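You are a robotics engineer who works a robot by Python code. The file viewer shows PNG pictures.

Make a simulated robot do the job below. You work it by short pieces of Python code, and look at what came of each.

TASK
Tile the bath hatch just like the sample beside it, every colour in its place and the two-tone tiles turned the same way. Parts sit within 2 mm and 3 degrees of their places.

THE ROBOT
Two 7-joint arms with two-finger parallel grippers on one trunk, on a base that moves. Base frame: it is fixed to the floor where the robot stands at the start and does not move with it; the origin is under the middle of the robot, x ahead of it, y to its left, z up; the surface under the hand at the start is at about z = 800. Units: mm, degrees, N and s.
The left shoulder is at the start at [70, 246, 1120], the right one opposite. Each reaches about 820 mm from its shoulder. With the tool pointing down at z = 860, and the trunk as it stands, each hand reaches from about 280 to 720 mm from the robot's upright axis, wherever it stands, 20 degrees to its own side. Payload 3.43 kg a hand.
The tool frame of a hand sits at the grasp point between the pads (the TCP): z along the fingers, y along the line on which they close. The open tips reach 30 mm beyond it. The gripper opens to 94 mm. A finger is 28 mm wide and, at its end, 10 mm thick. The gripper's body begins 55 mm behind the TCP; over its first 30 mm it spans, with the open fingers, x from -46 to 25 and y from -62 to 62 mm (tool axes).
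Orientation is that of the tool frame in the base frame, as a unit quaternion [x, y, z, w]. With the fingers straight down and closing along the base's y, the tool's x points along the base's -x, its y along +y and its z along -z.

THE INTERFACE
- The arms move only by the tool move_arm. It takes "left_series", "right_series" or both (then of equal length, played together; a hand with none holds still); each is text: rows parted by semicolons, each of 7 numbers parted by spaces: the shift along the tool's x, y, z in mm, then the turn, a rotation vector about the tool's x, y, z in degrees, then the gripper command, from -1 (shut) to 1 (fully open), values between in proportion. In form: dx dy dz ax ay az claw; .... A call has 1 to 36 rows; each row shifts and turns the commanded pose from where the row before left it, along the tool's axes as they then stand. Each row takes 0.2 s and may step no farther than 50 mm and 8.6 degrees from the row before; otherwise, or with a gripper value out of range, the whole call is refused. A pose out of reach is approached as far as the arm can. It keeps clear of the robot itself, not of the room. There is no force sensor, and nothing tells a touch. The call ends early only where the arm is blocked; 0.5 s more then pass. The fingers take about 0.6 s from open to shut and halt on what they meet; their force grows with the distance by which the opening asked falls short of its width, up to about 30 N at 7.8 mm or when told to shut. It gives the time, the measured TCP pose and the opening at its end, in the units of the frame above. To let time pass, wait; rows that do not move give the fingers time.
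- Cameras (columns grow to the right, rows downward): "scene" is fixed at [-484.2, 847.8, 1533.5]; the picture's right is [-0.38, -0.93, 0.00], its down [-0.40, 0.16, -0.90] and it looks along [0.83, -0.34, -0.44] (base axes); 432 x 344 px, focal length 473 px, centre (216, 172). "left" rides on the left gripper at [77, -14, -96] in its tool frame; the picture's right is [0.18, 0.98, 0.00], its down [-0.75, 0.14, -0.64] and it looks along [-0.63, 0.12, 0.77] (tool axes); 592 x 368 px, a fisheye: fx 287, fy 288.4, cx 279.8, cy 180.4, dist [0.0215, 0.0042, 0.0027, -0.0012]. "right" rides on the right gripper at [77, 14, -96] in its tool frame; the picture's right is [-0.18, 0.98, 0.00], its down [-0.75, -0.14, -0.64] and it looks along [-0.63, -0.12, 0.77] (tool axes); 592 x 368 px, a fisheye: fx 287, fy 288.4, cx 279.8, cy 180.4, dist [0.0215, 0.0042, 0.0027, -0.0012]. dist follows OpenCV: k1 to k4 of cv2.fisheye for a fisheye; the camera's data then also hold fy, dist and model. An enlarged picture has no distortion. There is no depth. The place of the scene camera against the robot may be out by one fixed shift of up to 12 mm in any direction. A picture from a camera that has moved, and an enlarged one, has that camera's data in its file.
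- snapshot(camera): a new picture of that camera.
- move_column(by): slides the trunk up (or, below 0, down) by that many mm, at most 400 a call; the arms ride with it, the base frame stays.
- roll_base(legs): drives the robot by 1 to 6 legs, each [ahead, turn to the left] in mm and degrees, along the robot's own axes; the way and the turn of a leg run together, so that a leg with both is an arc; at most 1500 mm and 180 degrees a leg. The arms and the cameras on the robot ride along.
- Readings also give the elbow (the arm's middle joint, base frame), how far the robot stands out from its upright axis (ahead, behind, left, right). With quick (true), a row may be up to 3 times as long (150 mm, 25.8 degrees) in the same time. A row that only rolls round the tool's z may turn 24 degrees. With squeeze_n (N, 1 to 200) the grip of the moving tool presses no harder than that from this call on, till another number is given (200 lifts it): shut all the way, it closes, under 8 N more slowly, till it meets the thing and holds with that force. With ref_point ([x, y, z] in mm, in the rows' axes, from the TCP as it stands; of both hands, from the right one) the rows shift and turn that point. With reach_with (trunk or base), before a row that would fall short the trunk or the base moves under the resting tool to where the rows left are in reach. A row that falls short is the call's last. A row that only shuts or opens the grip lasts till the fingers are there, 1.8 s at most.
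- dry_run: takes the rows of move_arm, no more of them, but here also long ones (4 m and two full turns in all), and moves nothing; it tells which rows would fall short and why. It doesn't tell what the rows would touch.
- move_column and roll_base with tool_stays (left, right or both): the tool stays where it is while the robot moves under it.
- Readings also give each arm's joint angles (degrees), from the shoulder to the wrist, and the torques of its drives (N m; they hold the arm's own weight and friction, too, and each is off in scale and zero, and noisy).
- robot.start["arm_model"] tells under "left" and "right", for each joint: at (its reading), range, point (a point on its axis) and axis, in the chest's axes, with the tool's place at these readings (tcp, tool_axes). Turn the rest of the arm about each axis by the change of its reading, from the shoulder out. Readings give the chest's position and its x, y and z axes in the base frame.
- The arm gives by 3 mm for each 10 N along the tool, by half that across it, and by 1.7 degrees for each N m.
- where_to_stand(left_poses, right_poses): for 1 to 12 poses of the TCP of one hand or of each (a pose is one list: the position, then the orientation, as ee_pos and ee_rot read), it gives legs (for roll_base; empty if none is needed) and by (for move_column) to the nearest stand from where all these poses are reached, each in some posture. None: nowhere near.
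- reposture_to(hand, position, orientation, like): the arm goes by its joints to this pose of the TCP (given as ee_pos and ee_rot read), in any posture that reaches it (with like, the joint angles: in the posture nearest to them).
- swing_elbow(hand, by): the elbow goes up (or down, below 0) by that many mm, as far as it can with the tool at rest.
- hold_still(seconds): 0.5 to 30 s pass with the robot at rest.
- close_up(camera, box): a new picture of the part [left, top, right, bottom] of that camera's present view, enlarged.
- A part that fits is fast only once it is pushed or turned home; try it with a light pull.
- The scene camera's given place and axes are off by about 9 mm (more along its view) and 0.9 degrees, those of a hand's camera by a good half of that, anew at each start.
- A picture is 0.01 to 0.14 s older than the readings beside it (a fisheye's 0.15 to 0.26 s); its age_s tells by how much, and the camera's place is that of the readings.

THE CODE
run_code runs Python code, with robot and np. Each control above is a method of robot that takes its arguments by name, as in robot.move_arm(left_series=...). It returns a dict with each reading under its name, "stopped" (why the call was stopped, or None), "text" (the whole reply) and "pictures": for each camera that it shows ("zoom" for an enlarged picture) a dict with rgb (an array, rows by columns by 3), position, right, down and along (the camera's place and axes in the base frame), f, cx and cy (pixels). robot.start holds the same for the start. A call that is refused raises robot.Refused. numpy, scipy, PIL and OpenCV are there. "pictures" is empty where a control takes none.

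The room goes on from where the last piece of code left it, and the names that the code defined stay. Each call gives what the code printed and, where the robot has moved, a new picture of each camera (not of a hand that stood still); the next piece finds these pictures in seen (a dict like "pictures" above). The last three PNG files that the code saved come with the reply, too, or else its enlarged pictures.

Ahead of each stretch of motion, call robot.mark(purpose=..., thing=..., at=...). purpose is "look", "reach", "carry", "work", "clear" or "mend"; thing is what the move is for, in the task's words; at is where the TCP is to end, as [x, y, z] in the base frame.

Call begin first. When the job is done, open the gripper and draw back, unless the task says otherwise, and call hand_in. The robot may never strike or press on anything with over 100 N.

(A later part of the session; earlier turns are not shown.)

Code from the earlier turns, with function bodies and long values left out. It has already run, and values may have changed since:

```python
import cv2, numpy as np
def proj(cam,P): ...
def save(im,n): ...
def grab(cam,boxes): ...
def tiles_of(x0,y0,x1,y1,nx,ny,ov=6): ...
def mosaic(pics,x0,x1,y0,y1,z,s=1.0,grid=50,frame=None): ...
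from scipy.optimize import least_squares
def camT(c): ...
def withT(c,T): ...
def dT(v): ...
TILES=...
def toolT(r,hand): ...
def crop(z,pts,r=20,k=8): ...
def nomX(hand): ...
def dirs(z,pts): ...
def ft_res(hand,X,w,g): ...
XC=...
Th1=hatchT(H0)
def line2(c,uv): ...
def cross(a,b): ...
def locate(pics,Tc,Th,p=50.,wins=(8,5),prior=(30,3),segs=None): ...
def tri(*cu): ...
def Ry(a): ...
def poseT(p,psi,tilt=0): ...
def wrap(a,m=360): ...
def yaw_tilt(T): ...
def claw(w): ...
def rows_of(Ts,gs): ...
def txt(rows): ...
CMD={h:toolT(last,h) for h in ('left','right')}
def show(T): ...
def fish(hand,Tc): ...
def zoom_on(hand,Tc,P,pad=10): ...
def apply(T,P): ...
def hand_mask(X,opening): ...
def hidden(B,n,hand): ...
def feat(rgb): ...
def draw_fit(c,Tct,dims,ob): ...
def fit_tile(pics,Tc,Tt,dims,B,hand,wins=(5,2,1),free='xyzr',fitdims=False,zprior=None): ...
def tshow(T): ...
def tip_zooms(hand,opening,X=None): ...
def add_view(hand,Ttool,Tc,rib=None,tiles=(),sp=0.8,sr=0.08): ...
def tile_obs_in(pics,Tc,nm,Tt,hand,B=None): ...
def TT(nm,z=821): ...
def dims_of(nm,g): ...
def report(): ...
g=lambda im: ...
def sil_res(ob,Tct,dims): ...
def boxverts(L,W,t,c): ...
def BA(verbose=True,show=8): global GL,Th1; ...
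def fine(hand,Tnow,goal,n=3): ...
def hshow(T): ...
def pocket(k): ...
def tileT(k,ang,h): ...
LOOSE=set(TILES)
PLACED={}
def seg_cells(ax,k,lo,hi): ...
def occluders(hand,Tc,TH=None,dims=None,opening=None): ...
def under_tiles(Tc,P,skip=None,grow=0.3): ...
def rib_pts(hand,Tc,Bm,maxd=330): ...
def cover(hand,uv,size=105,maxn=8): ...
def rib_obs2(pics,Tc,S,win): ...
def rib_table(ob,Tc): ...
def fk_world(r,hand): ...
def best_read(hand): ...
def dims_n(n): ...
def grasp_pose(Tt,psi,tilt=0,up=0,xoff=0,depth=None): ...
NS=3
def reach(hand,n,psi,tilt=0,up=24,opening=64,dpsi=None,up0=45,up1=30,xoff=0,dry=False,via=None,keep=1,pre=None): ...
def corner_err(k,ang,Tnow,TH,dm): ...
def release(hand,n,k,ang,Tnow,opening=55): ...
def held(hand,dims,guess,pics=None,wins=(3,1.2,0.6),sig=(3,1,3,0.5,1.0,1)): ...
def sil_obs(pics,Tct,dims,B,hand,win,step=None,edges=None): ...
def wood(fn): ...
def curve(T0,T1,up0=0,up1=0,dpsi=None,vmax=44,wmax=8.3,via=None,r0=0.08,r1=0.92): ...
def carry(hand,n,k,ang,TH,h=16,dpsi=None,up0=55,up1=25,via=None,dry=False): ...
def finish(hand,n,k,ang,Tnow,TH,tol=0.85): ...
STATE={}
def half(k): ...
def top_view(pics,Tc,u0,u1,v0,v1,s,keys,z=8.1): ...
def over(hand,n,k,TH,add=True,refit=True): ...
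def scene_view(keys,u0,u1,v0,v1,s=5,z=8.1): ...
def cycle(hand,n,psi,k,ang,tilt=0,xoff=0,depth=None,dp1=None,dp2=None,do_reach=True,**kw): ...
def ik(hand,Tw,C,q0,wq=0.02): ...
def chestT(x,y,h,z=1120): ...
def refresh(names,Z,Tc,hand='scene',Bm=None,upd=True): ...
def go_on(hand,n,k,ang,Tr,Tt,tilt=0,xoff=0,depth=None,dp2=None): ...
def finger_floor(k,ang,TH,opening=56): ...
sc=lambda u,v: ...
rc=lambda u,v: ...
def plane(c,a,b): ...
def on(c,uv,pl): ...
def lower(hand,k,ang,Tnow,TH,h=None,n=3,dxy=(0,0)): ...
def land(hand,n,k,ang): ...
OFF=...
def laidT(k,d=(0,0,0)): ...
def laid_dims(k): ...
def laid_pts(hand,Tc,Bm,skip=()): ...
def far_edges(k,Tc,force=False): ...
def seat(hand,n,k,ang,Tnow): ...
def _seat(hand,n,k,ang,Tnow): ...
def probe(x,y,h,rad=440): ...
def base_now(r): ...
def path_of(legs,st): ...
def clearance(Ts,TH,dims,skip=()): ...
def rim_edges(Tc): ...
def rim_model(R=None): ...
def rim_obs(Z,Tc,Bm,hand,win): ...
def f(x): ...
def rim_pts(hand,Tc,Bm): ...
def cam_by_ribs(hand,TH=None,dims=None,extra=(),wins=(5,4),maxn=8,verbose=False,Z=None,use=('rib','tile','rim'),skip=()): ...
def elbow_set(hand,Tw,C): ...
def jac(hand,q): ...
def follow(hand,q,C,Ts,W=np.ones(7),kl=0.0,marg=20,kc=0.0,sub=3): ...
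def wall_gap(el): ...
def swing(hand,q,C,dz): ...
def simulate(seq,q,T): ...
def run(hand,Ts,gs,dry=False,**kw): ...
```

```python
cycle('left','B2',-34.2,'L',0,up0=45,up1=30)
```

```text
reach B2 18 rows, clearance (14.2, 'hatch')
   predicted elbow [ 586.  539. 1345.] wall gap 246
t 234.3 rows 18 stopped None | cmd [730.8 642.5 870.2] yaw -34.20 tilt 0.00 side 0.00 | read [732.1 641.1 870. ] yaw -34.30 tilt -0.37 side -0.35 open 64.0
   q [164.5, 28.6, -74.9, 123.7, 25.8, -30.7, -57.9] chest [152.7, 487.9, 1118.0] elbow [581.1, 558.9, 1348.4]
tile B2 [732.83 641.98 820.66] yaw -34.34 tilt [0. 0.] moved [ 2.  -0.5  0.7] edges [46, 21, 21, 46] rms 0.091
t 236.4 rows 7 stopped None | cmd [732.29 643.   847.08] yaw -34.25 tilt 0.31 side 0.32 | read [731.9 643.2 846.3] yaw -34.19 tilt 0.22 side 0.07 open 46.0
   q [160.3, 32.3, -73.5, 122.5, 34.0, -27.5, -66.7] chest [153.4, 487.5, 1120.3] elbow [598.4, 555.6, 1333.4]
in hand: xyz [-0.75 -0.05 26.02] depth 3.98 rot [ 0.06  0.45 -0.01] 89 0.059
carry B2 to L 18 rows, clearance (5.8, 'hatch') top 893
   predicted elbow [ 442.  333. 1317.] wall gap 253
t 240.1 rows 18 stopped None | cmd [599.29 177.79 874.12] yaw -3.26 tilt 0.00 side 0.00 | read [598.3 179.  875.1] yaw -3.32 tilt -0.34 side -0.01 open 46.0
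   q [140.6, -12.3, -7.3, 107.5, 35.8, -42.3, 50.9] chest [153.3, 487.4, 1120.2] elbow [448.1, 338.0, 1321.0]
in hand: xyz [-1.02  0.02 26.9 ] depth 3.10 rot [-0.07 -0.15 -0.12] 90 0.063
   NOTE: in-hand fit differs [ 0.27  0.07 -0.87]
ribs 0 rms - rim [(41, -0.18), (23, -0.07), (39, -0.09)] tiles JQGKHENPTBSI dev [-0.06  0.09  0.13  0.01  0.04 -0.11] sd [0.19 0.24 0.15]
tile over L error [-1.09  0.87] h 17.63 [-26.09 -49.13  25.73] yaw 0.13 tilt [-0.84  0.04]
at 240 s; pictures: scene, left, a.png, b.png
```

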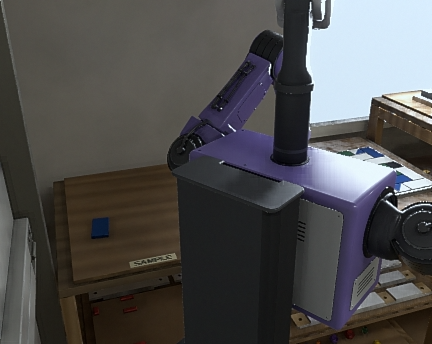

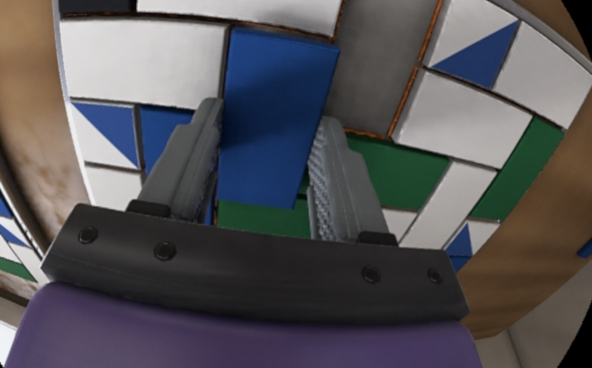

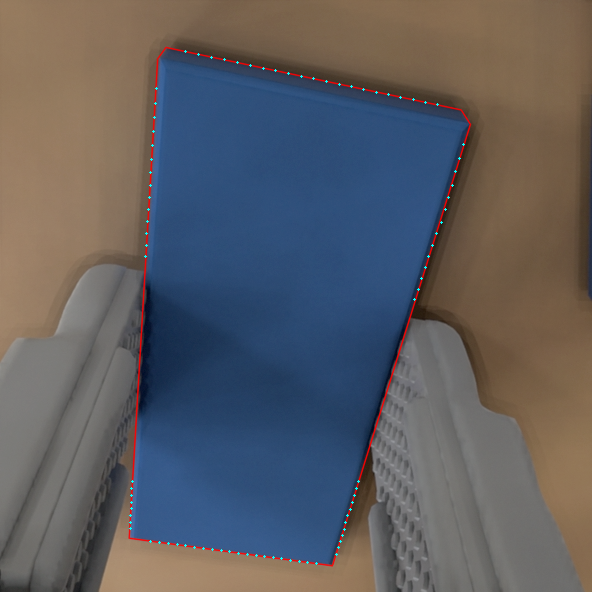

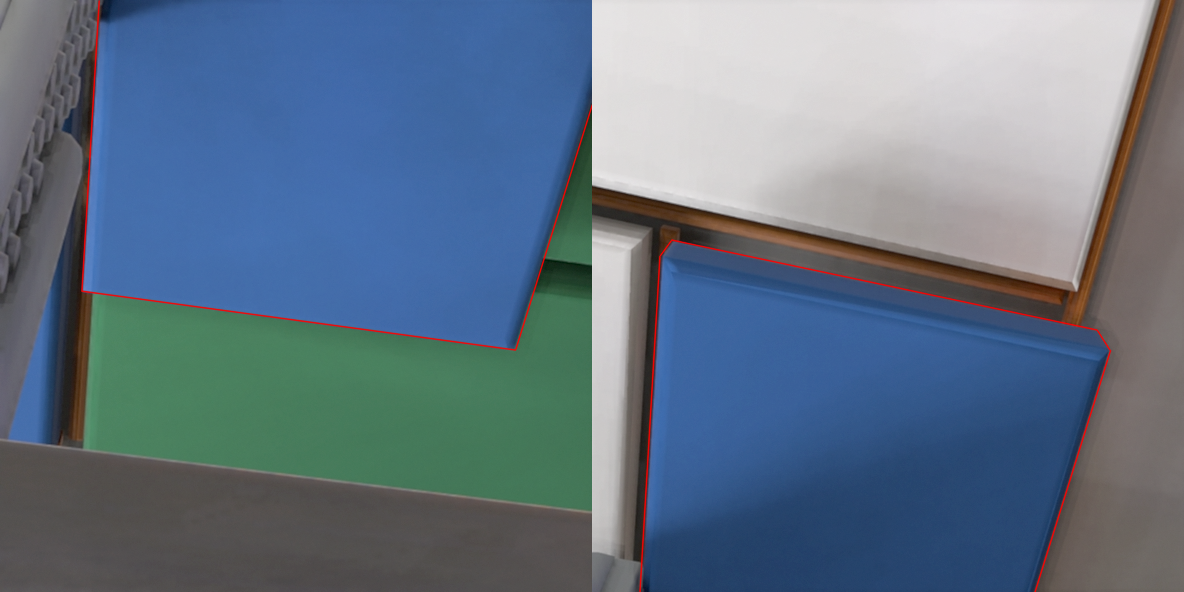

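```python
land('left','B2','L',0)
```

```text
lower to h 5.97
t 241.4 rows 6 stopped None | cmd [600.03 177.19 862.46] yaw -3.36 tilt -0.00 side 0.00 | read [599.3 178.5 864.1] yaw -3.32 tilt -0.34 side -0.01 open 46.0
   q [138.8, -12.0, -7.4, 106.9, 35.6, -40.8, 50.2] chest [153.3, 487.3, 1120.2] elbow [452.5, 333.6, 1311.8]
in hand: xyz [-1.01  0.01 27.  ] depth 3.00 rot [-0.08 -0.26 -0.11] 87 0.057
   NOTE: in-hand fit differs [ 0.27  0.06 -0.98]
ribs 0 rms - rim [(31, -0.28), (36, -0.05)] tiles JQGKHENPTSI dev [ 0.42  0.06  1.43  0.03  0.05 -0.09] sd [0.2  0.24 0.14]
tile over L error [-0.12  0.49] h 5.44 [-25.12 -49.51  13.54] yaw 0.13 tilt [-0.79  0.02]
corner error 0.6
t 242.4 rows 3 stopped None | cmd [600.03 177.19 862.46] yaw -3.36 tilt -0.00 side 0.00 | read [599.3 178.4 864.1] yaw -3.32 tilt -0.34 side -0.01 open 55.1
   q [138.7, -12.0, -7.4, 106.8, 35.6, -40.9, 50.2] chest [153.2, 487.4, 1120.2] elbow [452.5, 333.6, 1311.8]
ribs 0 rms - rim [(31, -0.34), (36, -0.12)] tiles JQGKHENPTSI dev [ 0.49  0.19  1.24  0.03  0.05 -0.11] sd [0.2  0.25 0.15]
SEAT L offset (0.69, 0.33, -0.17) edges [(46, -0.13), (21, 0.04), (46, -0.18)]
at 242 s; pictures: scene, left, b.png, c.png
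```

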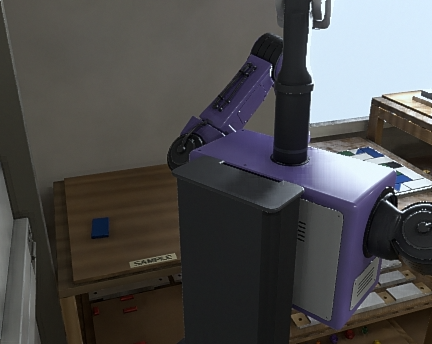

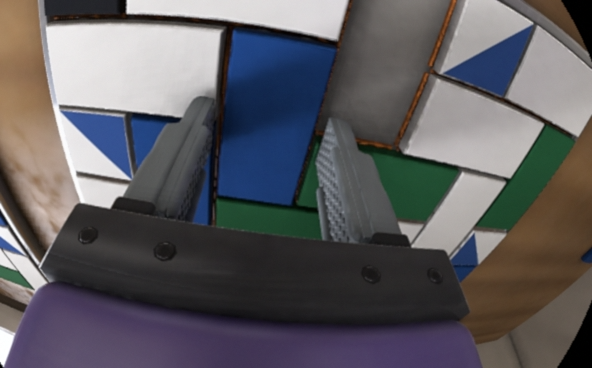

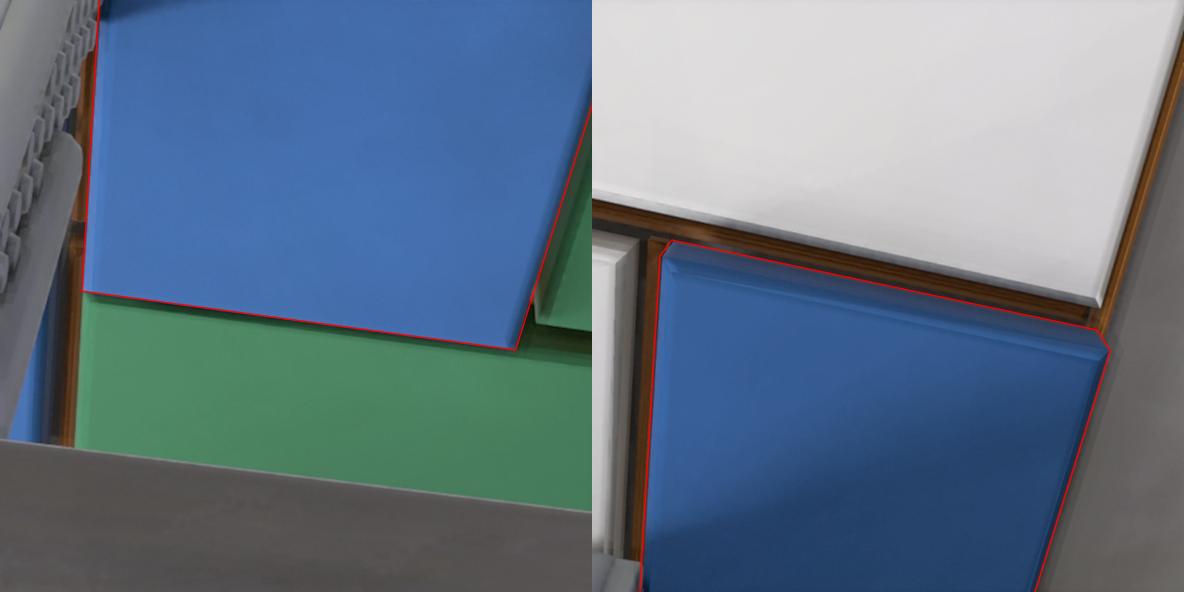

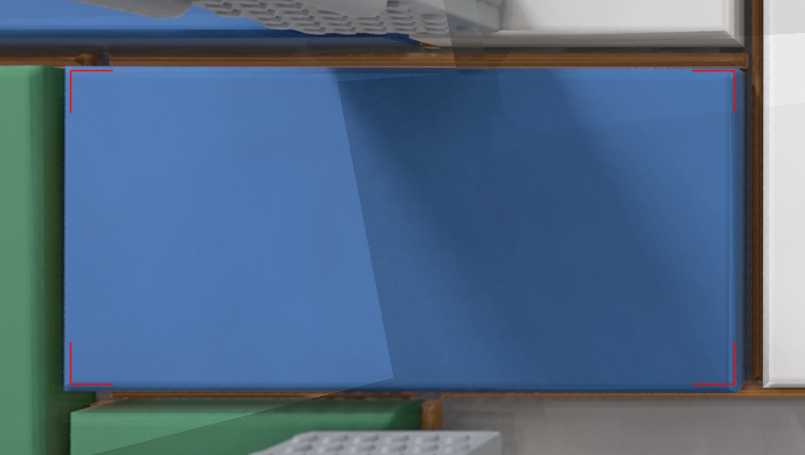

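```python
cycle('left','B1',-10.3,'O',0,up0=45,up1=30)
```

```text
reach B1 19 rows, clearance (13.1, 'hatch')
   predicted elbow [ 602.  564. 1331.] wall gap 217
t 246.3 rows 19 stopped None | cmd [701.8 734.5 870.2] yaw -10.30 tilt 0.00 side 0.00 | read [700.7 734.1 871.5] yaw -10.10 tilt -0.24 side 0.09 open 64.3
   q [163.3, 32.9, -91.2, 121.4, 44.2, -35.9, -61.5] chest [153.2, 487.4, 1120.3] elbow [593.0, 576.4, 1335.1]
tile B1 [703.83 734.8  821.57] yaw -10.43 tilt [0. 0.] moved [2.  0.3 1.6] edges [46, 21, 21, 46] rms 0.127
t 248.4 rows 7 stopped None | cmd [704.69 734.91 845.43] yaw -10.65 tilt 0.24 side -0.07 | read [705.2 735.6 846.8] yaw -10.44 tilt 0.00 side 0.00 open 45.7
   q [160.2, 37.6, -89.2, 119.6, 51.1, -34.0, -68.1] chest [153.4, 487.5, 1120.3] elbow [614.6, 577.1, 1319.0]
in hand: xyz [ 0.79  0.01 25.07] depth 4.93 rot [-0.13  0.49 -0.02] 87 0.057
carry B1 to O 18 rows, clearance (5.7, 'hatch') top 892
   predicted elbow [ 424.  360. 1345.] wall gap 233
left hand would fall short: row 6, 7, 8, 9, 10, 11 (row 6: joint 4 at its end (1 is at the shoulder); short by 11.0 mm and 0.0 degrees; another posture of the arm reaches the last pose; with reach_with the robot looks for a place from which the rows are in reach)
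STOP: carry
at 248 s; pictures: scene, left, a.png
```

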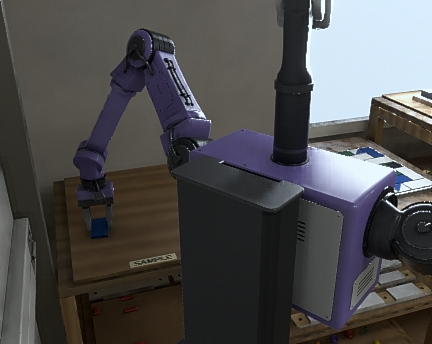

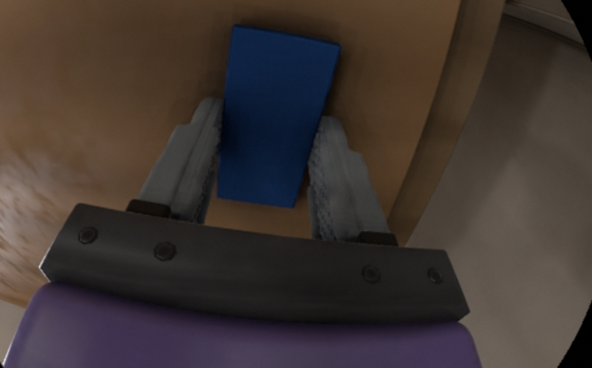

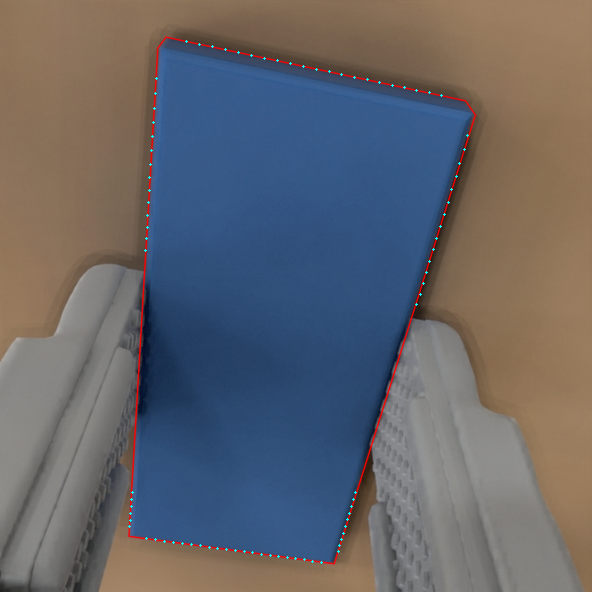

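```python
TH=STATE['TH']
for via in ([30,0,0],[45,0,0],[60,0,0],[80,0,0]):
    print(via); carry('left','B1','O',0,TH,via=via,dry=True)
```

```text
[30, 0, 0]
carry B1 to O 19 rows, clearance (5.7, 'hatch') top 892
   predicted elbow [ 425.  360. 1345.] wall gap 233
every row is in reach
[45, 0, 0]
carry B1 to O 19 rows, clearance (5.7, 'hatch') top 892
   predicted elbow [ 426.  360. 1345.] wall gap 233
every row is in reach
[60, 0, 0]
carry B1 to O 19 rows, clearance (5.7, 'hatch') top 892
   predicted elbow [ 426.  360. 1345.] wall gap 233
every row is in reach
[80, 0, 0]
carry B1 to O 19 rows, clearance (5.7, 'hatch') top 892
   predicted elbow [ 425.  360. 1345.] wall gap 233
every row is in reach
at 248 s; pictures: scene
```

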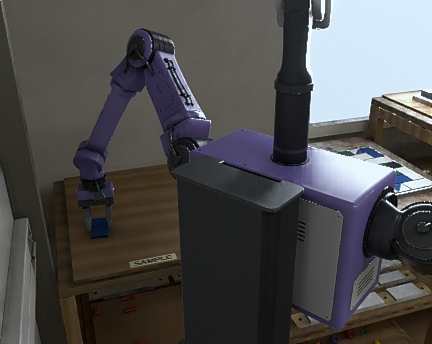

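```python
r=carry('left','B1','O',0,TH,via=[42,0,0])
if r and not r['stopped']:
    Tnow,TH=over('left','B1','O',TH);STATE.update(Tnow=Tnow,TH=TH)
else: print('STOP')
```

```text
carry B1 to O 19 rows, clearance (5.7, 'hatch') top 892
   predicted elbow [ 426.  360. 1345.] wall gap 233
t 252.3 rows 19 stopped None | cmd [553.76 230.41 873.17] yaw -3.25 tilt 0.00 side 0.00 | read [552.5 231.1 872. ] yaw -3.21 tilt -0.23 side -0.01 open 45.7
   q [148.7, -13.4, -2.5, 123.0, 36.3, -33.0, 46.6] chest [153.3, 487.4, 1120.1] elbow [426.9, 362.1, 1343.9]
in hand: xyz [ 0.55  0.08 26.06] depth 3.94 rot [-0.18 -0.32 -0.06] 90 0.055
   NOTE: in-hand fit differs [ 0.25  0.07 -0.98]
ribs 0 rms - rim [(33, -0.14), (33, -0.06)] tiles JQGKNPTSIL dev [ 0.1   0.25  1.13 -0.04  0.06  0.06] sd [0.23 0.28 0.11]
tile over O error [-1.01  0.88] h 14.51 [-76.01   0.88  22.61] yaw -0.00 tilt [-0.75 -0.06]
at 252 s; pictures: scene, left, b.png
```

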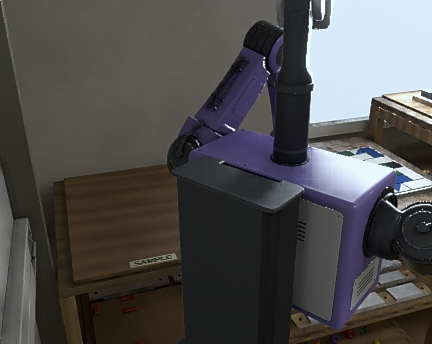

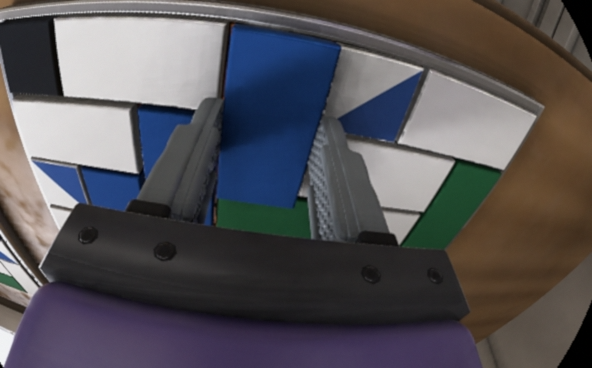

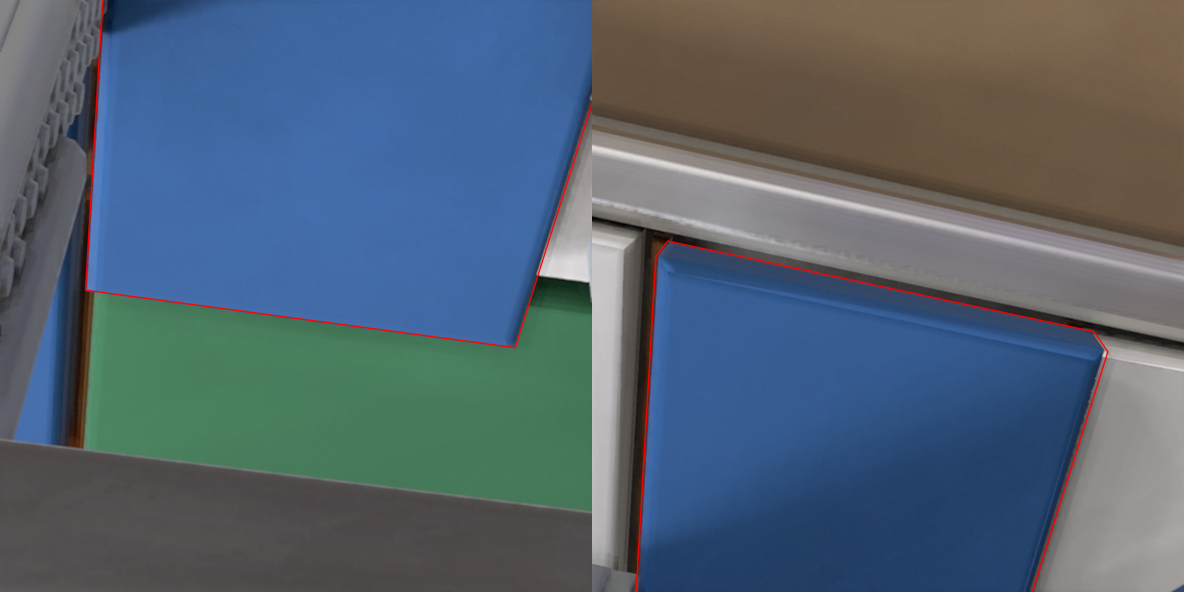

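```python
land('left','B1','O',0)
```

```text
lower to h 7.03
t 253.6 rows 6 stopped None | cmd [554.39 229.81 865.7 ] yaw -3.25 tilt -0.00 side -0.00 | read [553.7 229.7 866. ] yaw -3.21 tilt -0.23 side -0.01 open 45.7
   q [147.4, -13.2, -2.5, 122.5, 36.3, -32.0, 46.1] chest [153.4, 487.3, 1120.1] elbow [430.8, 356.9, 1341.4]
in hand: xyz [ 0.57  0.07 26.17] depth 3.83 rot [-0.16 -0.46 -0.03] 89 0.058
   NOTE: in-hand fit differs [ 0.23  0.06 -1.09]
ribs 0 rms - rim [(32, -0.15), (29, -0.04)] tiles JQGKNPTSIL dev [ 0.97  1.06  1.08 -0.03  0.07  0.02] sd [0.23 0.27 0.11]
tile over O error [-0.96  0.38] h 8.3 [-75.96   0.38  16.4 ] yaw 0.03 tilt [-0.77 -0.08]
corner error 1.1
lower to h 7.03
t 254.5 rows 4 stopped None | cmd [555.19 229.44 864.43] yaw -3.28 tilt 0.00 side 0.00 | read [554.5 228.6 865.1] yaw -3.21 tilt -0.23 side -0.01 open 45.7
   q [147.1, -13.1, -2.6, 122.3, 36.2, -32.0, 46.0] chest [153.3, 487.4, 1120.1] elbow [430.5, 358.6, 1338.9]
in hand: xyz [ 0.56  0.11 26.01] depth 3.99 rot [-0.12 -0.29  0.  ] 88 0.12
   NOTE: in-hand fit differs [ 0.24  0.1  -0.93]
ribs 0 rms - rim [(32, -0.15), (29, -0.04)] tiles JQGKNPTSIL dev [ 0.18  0.95  1.12 -0.01  0.06 -0.  ] sd [0.23 0.27 0.11]
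tile over O error [ 0.56 -0.22] h 7.3 [-74.44  -0.22  15.4 ] yaw 0.01 tilt [-0.79 -0.06]
corner error 0.44
t 255.5 rows 3 stopped None | cmd [555.19 229.44 864.43] yaw -3.28 tilt 0.00 side 0.00 | read [554.7 228.9 864.9] yaw -3.21 tilt -0.23 side -0.01 open 55.0
   q [147.1, -13.1, -2.7, 122.3, 36.2, -31.9, 45.9] chest [153.2, 487.4, 1120.1] elbow [430.5, 358.6, 1338.9]
ribs 0 rms - rim [(31, -0.11), (19, 0.0)] tiles JQKNPTSIL dev [ 0.69  1.21  1.52 -0.02  0.09 -0.02] sd [0.23 0.28 0.12]
SEAT O offset (0.34, -0.22, 0.01) edges [(46, -0.11), (21, 0.0), (46, -0.12)]
at 256 s; pictures: scene, left, b.png, c.png
```

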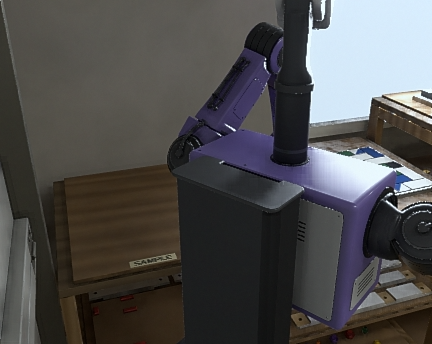

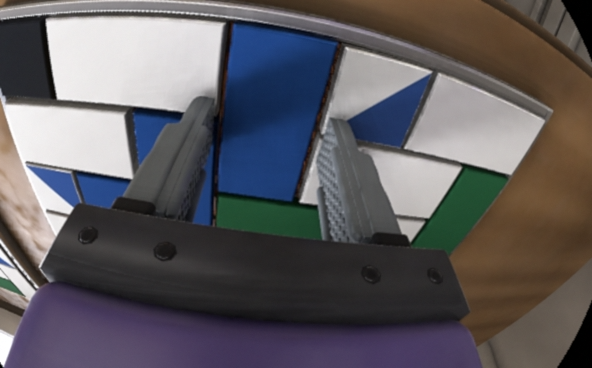

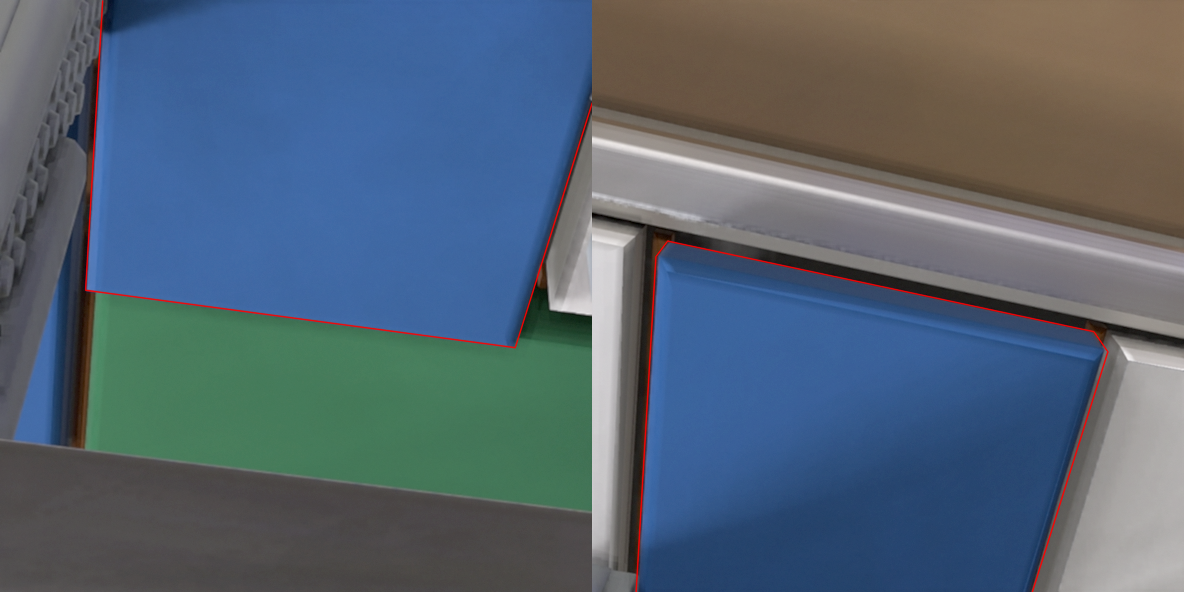

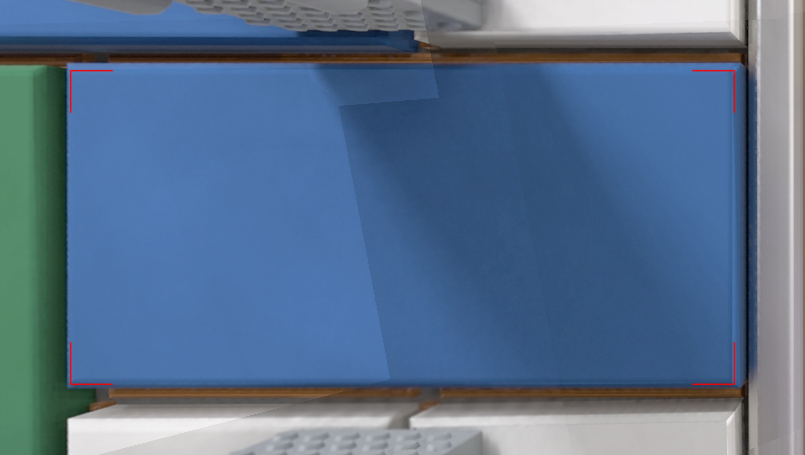

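```python
Tn,ob,Z=cam_by_ribs('left',verbose=True)
```

```text
ribs 0 rms - rim [(31, -0.1), (19, 0.0)] tiles JQKNPTSIO dev [ 0.69  1.22  1.51 -0.02  0.1  -0.02] sd [0.22 0.26 0.11]
    J [ 0.    0.38 -0.1 ] [(21, 0.12)]
    Q [-0.04 -0.04  0.08] [(13, -0.04), (31, -0.01)]
    K [-0.    0.13 -0.02] [(7, -0.01)]
    N [ 0.03 -0.03  0.03] [(13, -0.01), (6, -0.0)]
    P [0.   0.3  0.03] [(13, -0.11)]
    T [-0.1  -0.09  0.03] [(15, -0.06), (2, 0.39)]
    S [ 0.17  0.18 -0.  ] [(14, -0.13), (26, 0.06)]
    I [-0.   -0.64  0.3 ] [(7, 0.17)]
    O [-0.02  0.02 -0.02] [(31, -0.1), (14, -0.02), (31, -0.11)]
at 256 s; pictures: 1110_zoom.png, 1111_zoom.png, 1112_zoom.png
```

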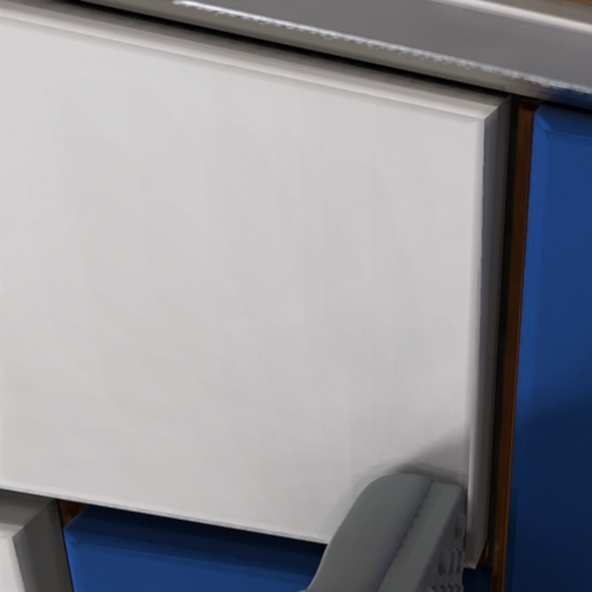

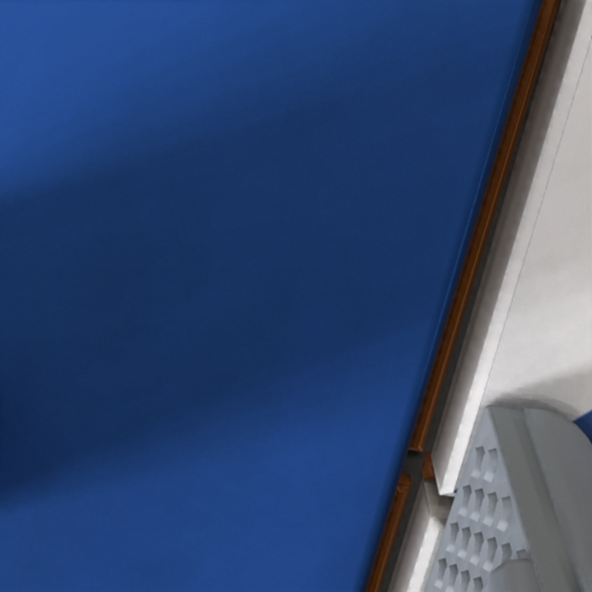

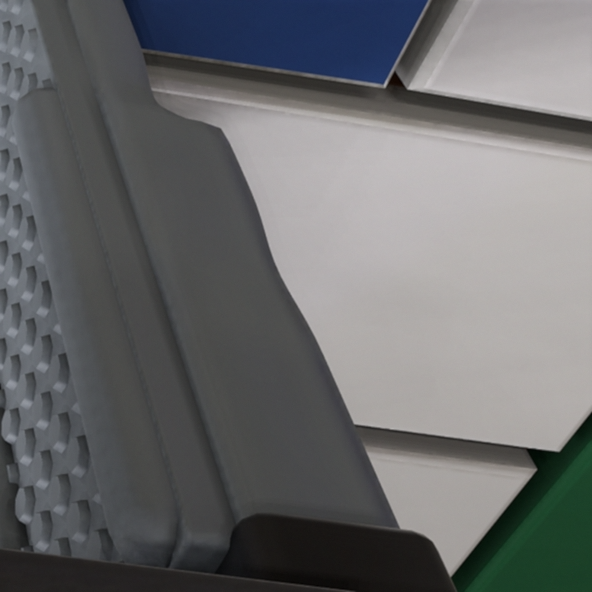

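```python
U,V=np.meshgrid(np.arange(-125,126,10),np.arange(-175,176,10));PH=apply(Th1,np.c_[U.ravel(),V.ravel(),np.full(U.size,8.1)])
for p in ([550,215,1040],[540,200,1060],[540,180,1080],[530,200,1100],[550,150,1080],[520,180,1120]):
    Tc=poseT(p,-3.3)@XC['left'];uv=proj(fish('left',Tc),PH)
    print(p,uv.min(0).round(),uv.max(0).round())
```

```text
[550, 215, 1040] [132. -10.] [447. 208.]
[540, 200, 1060] [151.  -4.] [447. 204.]
[540, 180, 1080] [172.  -5.] [451. 197.]
[530, 200, 1100] [163.   1.] [430. 192.]
[550, 150, 1080] [192. -14.] [471. 194.]
[520, 180, 1120] [181.   7.] [434. 190.]
at 256 s; pictures: none, as the robot has not moved
```

```python
Bm=hand_mask(XC['left'],94)
for p in ([520,215,1040],[510,215,1060],[500,215,1060],[500,215,1080],[510,200,1080],[490,200,1100],[480,180,1100],[500,180,1120]):
    T=poseT(p,-3.3);Tc=T@XC['left'];uv=proj(fish('left',Tc),PH);Q=apply(np.linalg.inv(Tc),PH);m=hidden(Bm,Q[:,:2]/Q[:,2:],'left')
    Ts=curve(CMD['left'],T,70,0);Ts+=[Ts[-1]]*NS
    d=run('left',Ts,[55,55]+[94]*(len(Ts)-3),dry=True)
    print(p,uv.min(0).round(),uv.max(0).round(),'hidden',m.mean().round(3),len(Ts)-1,d[:120])
```

```text
predicted elbow [ 588.  524. 1344.] wall gap 264
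[520, 215, 1040] [133.  17.] [439. 221.] hidden 0.185 10 every row is in reach
   predicted elbow [ 591.  528. 1341.] wall gap 257
[510, 215, 1060] [141.  22.] [429. 216.] hidden 0.173 11 every row is in reach
   predicted elbow [ 602.  524. 1332.] wall gap 209
[500, 215, 1060] [142.  31.] [427. 220.] hidden 0.177 11 every row is in reach
   predicted elbow [ 607.  528. 1327.] wall gap 191
[500, 215, 1080] [148.  27.] [420. 212.] hidden 0.153 11 every row is in reach
   predicted elbow [ 581.  519. 1349.] wall gap 246
[510, 200, 1080] [159.  19.] [432. 208.] hidden 0.156 11 every row is in reach
   predicted elbow [ 589.  517. 1343.] wall gap 217
[490, 200, 1100] [165.  32.] [421. 208.] hidden 0.136 12 every row is in reach
   predicted elbow [ 578.  496. 1347.] wall gap 222
[480, 180, 1100] [178.  40.] [431. 213.] hidden 0.144 12 every row is in reach
   predicted elbow [ 568.  506. 1357.] wall gap 253
[500, 180, 1120] [181.  22.] [429. 198.] hidden 0.11 12 every row is in reach
at 256 s; pictures: scene
```

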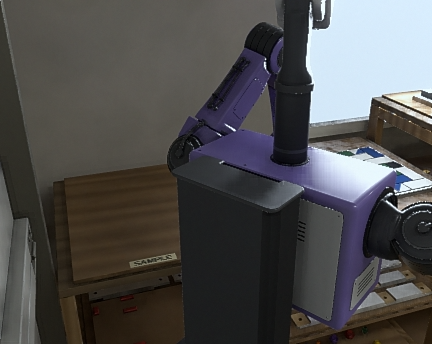

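```python
p=[512,180,1105];T=poseT(p,-3.3)
Ts=curve(CMD['left'],T,80,0);Ts+=[Ts[-1]]*NS;gs=[55,55]+[94]*(len(Ts)-3)
d=run('left',Ts,gs,dry=True);print(d,[t[:3,3].round().tolist() for t in Ts[:5]])
if d.startswith('every row is in reach'):
    robot.mark(purpose='clear',thing='bath hatch',at=p)
    r=run('left',Ts,gs)
```

```text
predicted elbow [ 569.  505. 1356.] wall gap 290
every row is in reach [[555.0, 229.0, 864.0], [555.0, 229.0, 878.0], [554.0, 228.0, 903.0], [549.0, 223.0, 938.0], [542.0, 214.0, 977.0]]
t 258.3 rows 12 stopped None | cmd [ 512.  180. 1105.] yaw -3.30 tilt 0.00 side 0.00 | read [ 514.4  179.1 1108.6] yaw -3.21 tilt -0.23 side -0.12 open 93.8
   q [169.3, 13.6, 21.4, 106.8, 5.9, -81.5, 107.4] chest [153.3, 487.5, 1120.0] elbow [491.7, 501.9, 1392.0]
at 258 s; pictures: scene, left
```

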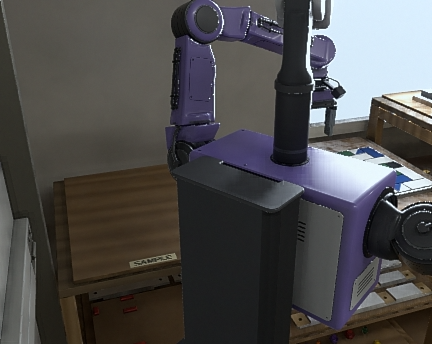

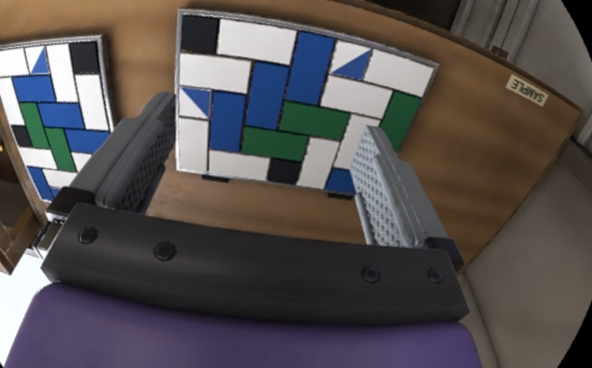

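```python
Zh=grab('left',tiles_of(168,2,445,205,3,2))
Zs=grab('left',tiles_of(0,28,125,215,1,2))
Tn,ob,_=cam_by_ribs('left',verbose=True,Z=Zh,use=('rim','tile'))
Tc=Tn@XC['left']
im=top_view(Zh,Tc,-150,150,-200,200,3.0,list(PLACED));save(im,'a.png')
im2=g(mosaic([withT(c,Tc) for c in Zs],490,920,-370,-30,832,2.0,grid=0));save(im2,'b.png')
print(len(PLACED),LOOSE)
```

```text
ribs 0 rms - rim - tiles  dev [0. 0. 0. 0. 0. 0.] sd [1.5 1.5 1.5]
20 set()
at 258 s; pictures: a.png, b.png
```

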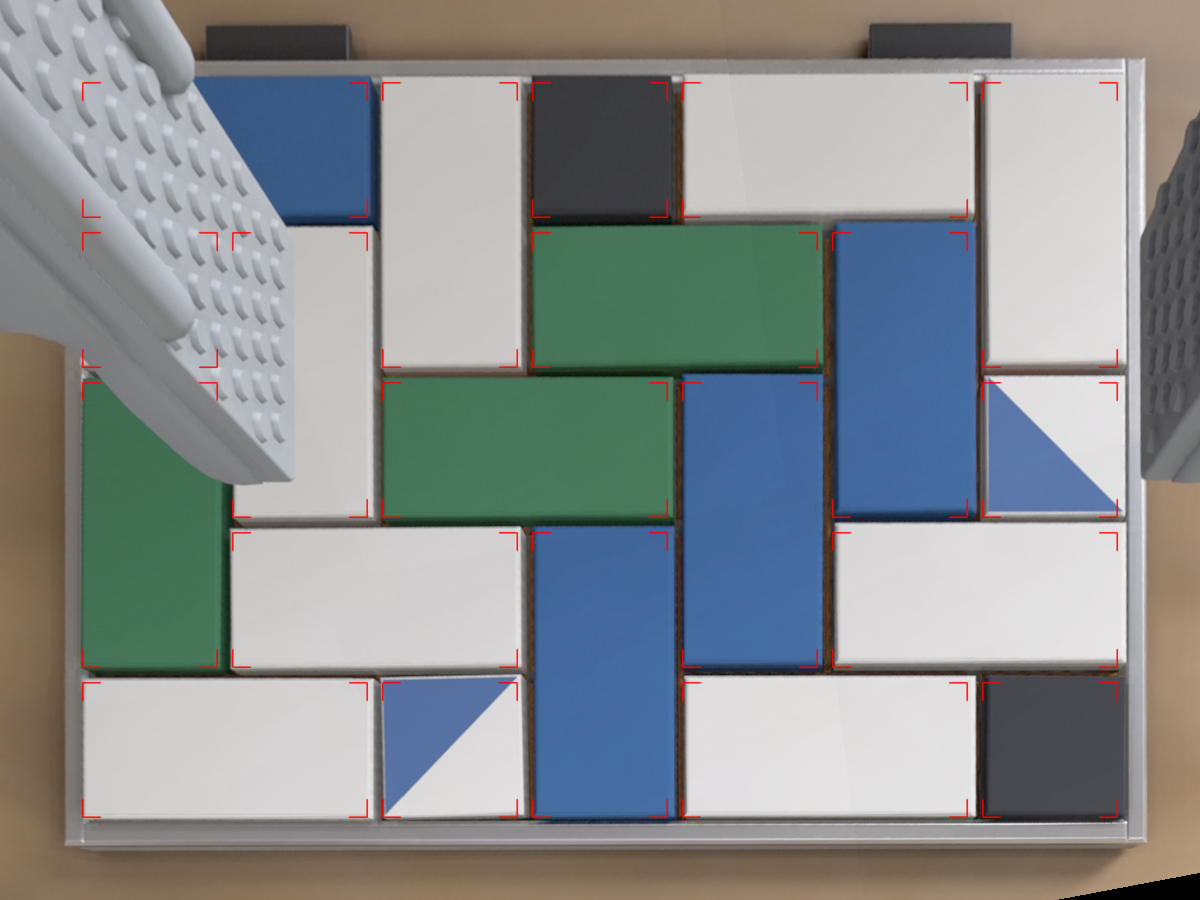

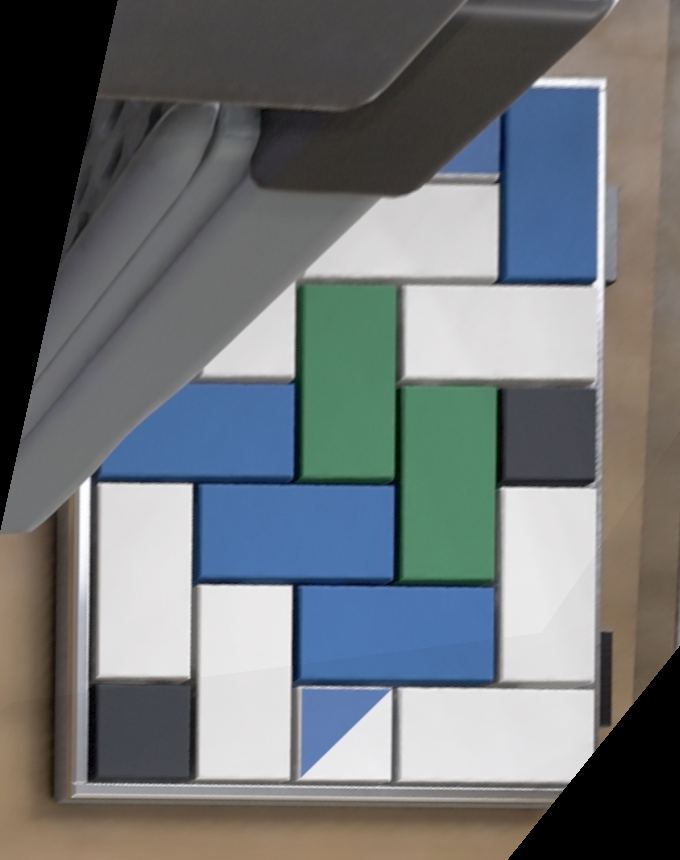

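```python
hand='left';Tr=best_read(hand);X=XC[hand];Bm=occluders(hand,Tr@X);keys=list(PLACED);Zo=sorted(Zh,key=lambda c:-c['f'])
v=np.array([2.,1.5,0,0,0,0])*0
nomT=lambda k,d=np.zeros(3):laidT(k,d)
for win in (4,2.5,1.5,1.0,0.8):
    Tv=Tr@dT(v)@X;TO={}
    for k in keys:
        o=sil_obs(Zo,np.linalg.inv(Tv)@laidT(k),laid_dims(k),Bm,hand,win,step=3,edges=far_edges(k,Tv))
        if len(o)>=4: TO[k]=o
    def f(x):
        Ci=np.linalg.inv(Tr@dT(x)@X);R=[x[:3]/6,x[3:]/0.6]
        for k,o in TO.items(): R.append(np.arctan(sil_res(o,Ci@laidT(k),laid_dims(k))/(win*.5))*(win*.5)/(0.25*np.sqrt(len(o)/3)))
        return np.concatenate(R)
    v=least_squares(f,v).x;print(win,v.round(2))
Tv=Tr@dT(v)@X
for k,o in TO.items():
    res=sil_res(o,np.linalg.inv(Tv)@laidT(k),laid_dims(k));print(k,np.round(OFF[k],2),[(int((o[:,2]==e).sum()),round(float(np.median(res[o[:,2]==e])),2)) for e in np.unique(o[:,2])])
im=top_view(Zh,Tv,-150,150,-200,200,3.5,keys);save(im,'a.png')
```

```text
4 [ 0.24  1.7   1.71 -0.04  0.13  0.27]
2.5 [0.02 2.03 1.47 0.03 0.17 0.26]
1.5 [-0.28  2.26  1.07  0.08  0.23  0.22]
1.0 [-1.34  1.83 -0.25  0.07  0.49  0.15]
0.8 [-1.4   1.76 -0.38  0.06  0.51  0.15]
J [ 0.07  0.06 -0.1 ] [(28, 0.73)]
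Q [-0.3  0.  -0.3] [(14, 0.43), (31, 0.03)]
G [ 0.1 -0.5  0.1] [(1, 0.24), (5, -0.24)]
K [0.05 0.1  0.2 ] [(14, -0.46), (31, -0.25)]
H [-0.3  0.6  0.2] [(13, -0.89), (14, 0.27), (31, 0.16)]
C [-0.1  0.3  0. ] [(11, 0.01), (15, 0.23)]
E [ 0.1  -0.65  0.1 ] [(8, 0.73), (14, -0.0)]
N [-0.1   0.8   0.15] [(14, 0.03), (31, -0.05)]
D [0.21 0.36 0.28] [(5, -1.32), (14, 0.54), (31, 0.0)]
A [ 0.07  0.34 -0.03] [(15, 0.02)]
P [-0.71 -1.07 -0.21] [(14, -0.25)]
T [ 0.25  0.08 -0.65] [(15, 0.09), (13, 0.04)]
B [-0.04  0.34  0.  ] [(31, -0.43), (14, -0.41)]
S [ 0.1  -1.   -0.07] [(14, 0.13), (14, -0.54), (31, 0.13)]
I [ 0.53 -0.15 -0.6 ] [(14, 0.28), (25, 0.33)]
L [ 0.69  0.33 -0.17] [(22, -0.47), (14, -0.04), (31, -0.21)]
O [ 0.34 -0.22  0.01] [(31, -0.09), (14, -0.15)]
at 258 s; pictures: a.png
```

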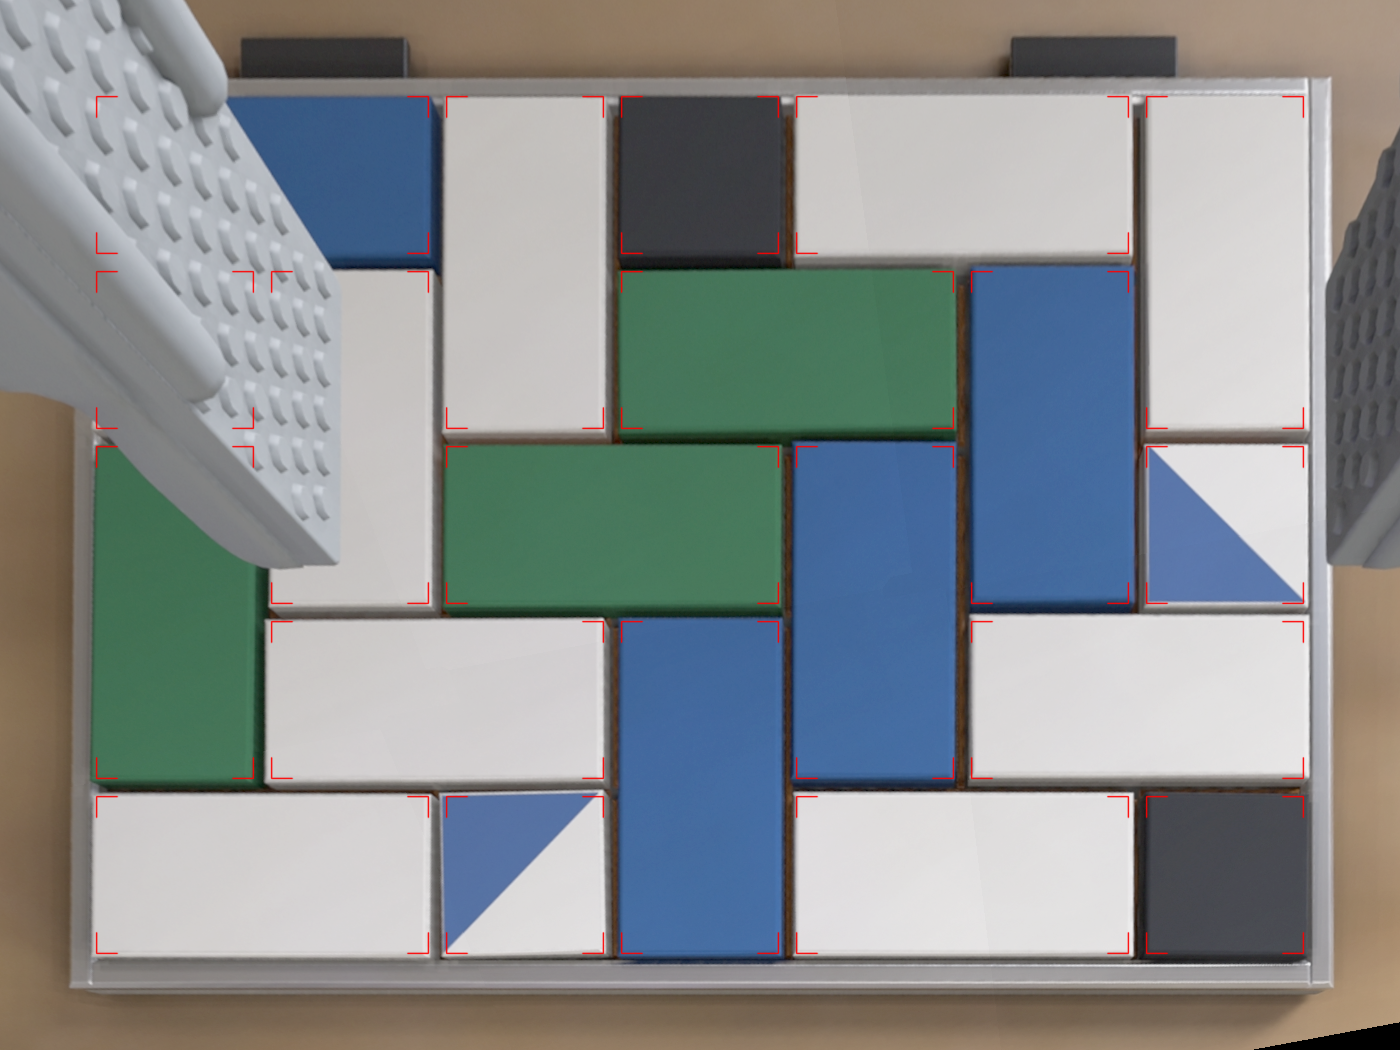

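```python
cP=proj(fish('left',Tv),apply(Th1,np.array([[-50,-125,8.1],[-75,-150,8.1],[-25,-150,8.1]])));print(cP)
Zp=grab('left',[[168,40,228,100],[205,40,265,100],[168,8,228,68],[205,8,265,68],[168,75,228,135],[205,75,265,135]])
im=top_view(Zp,Tv,-135,35,-185,-45,7,['P','M','T','S']);save(im,'a.png')
save(g(Zp[0]['rgb']),'b.png');save(g(Zp[1]['rgb']),'c.png')
```

```text
[[214.51507516  72.29055661]
 [197.8670756   52.54068787]
 [195.75368321  87.04905318]]
at 258 s; pictures: a.png, b.png, c.png
```

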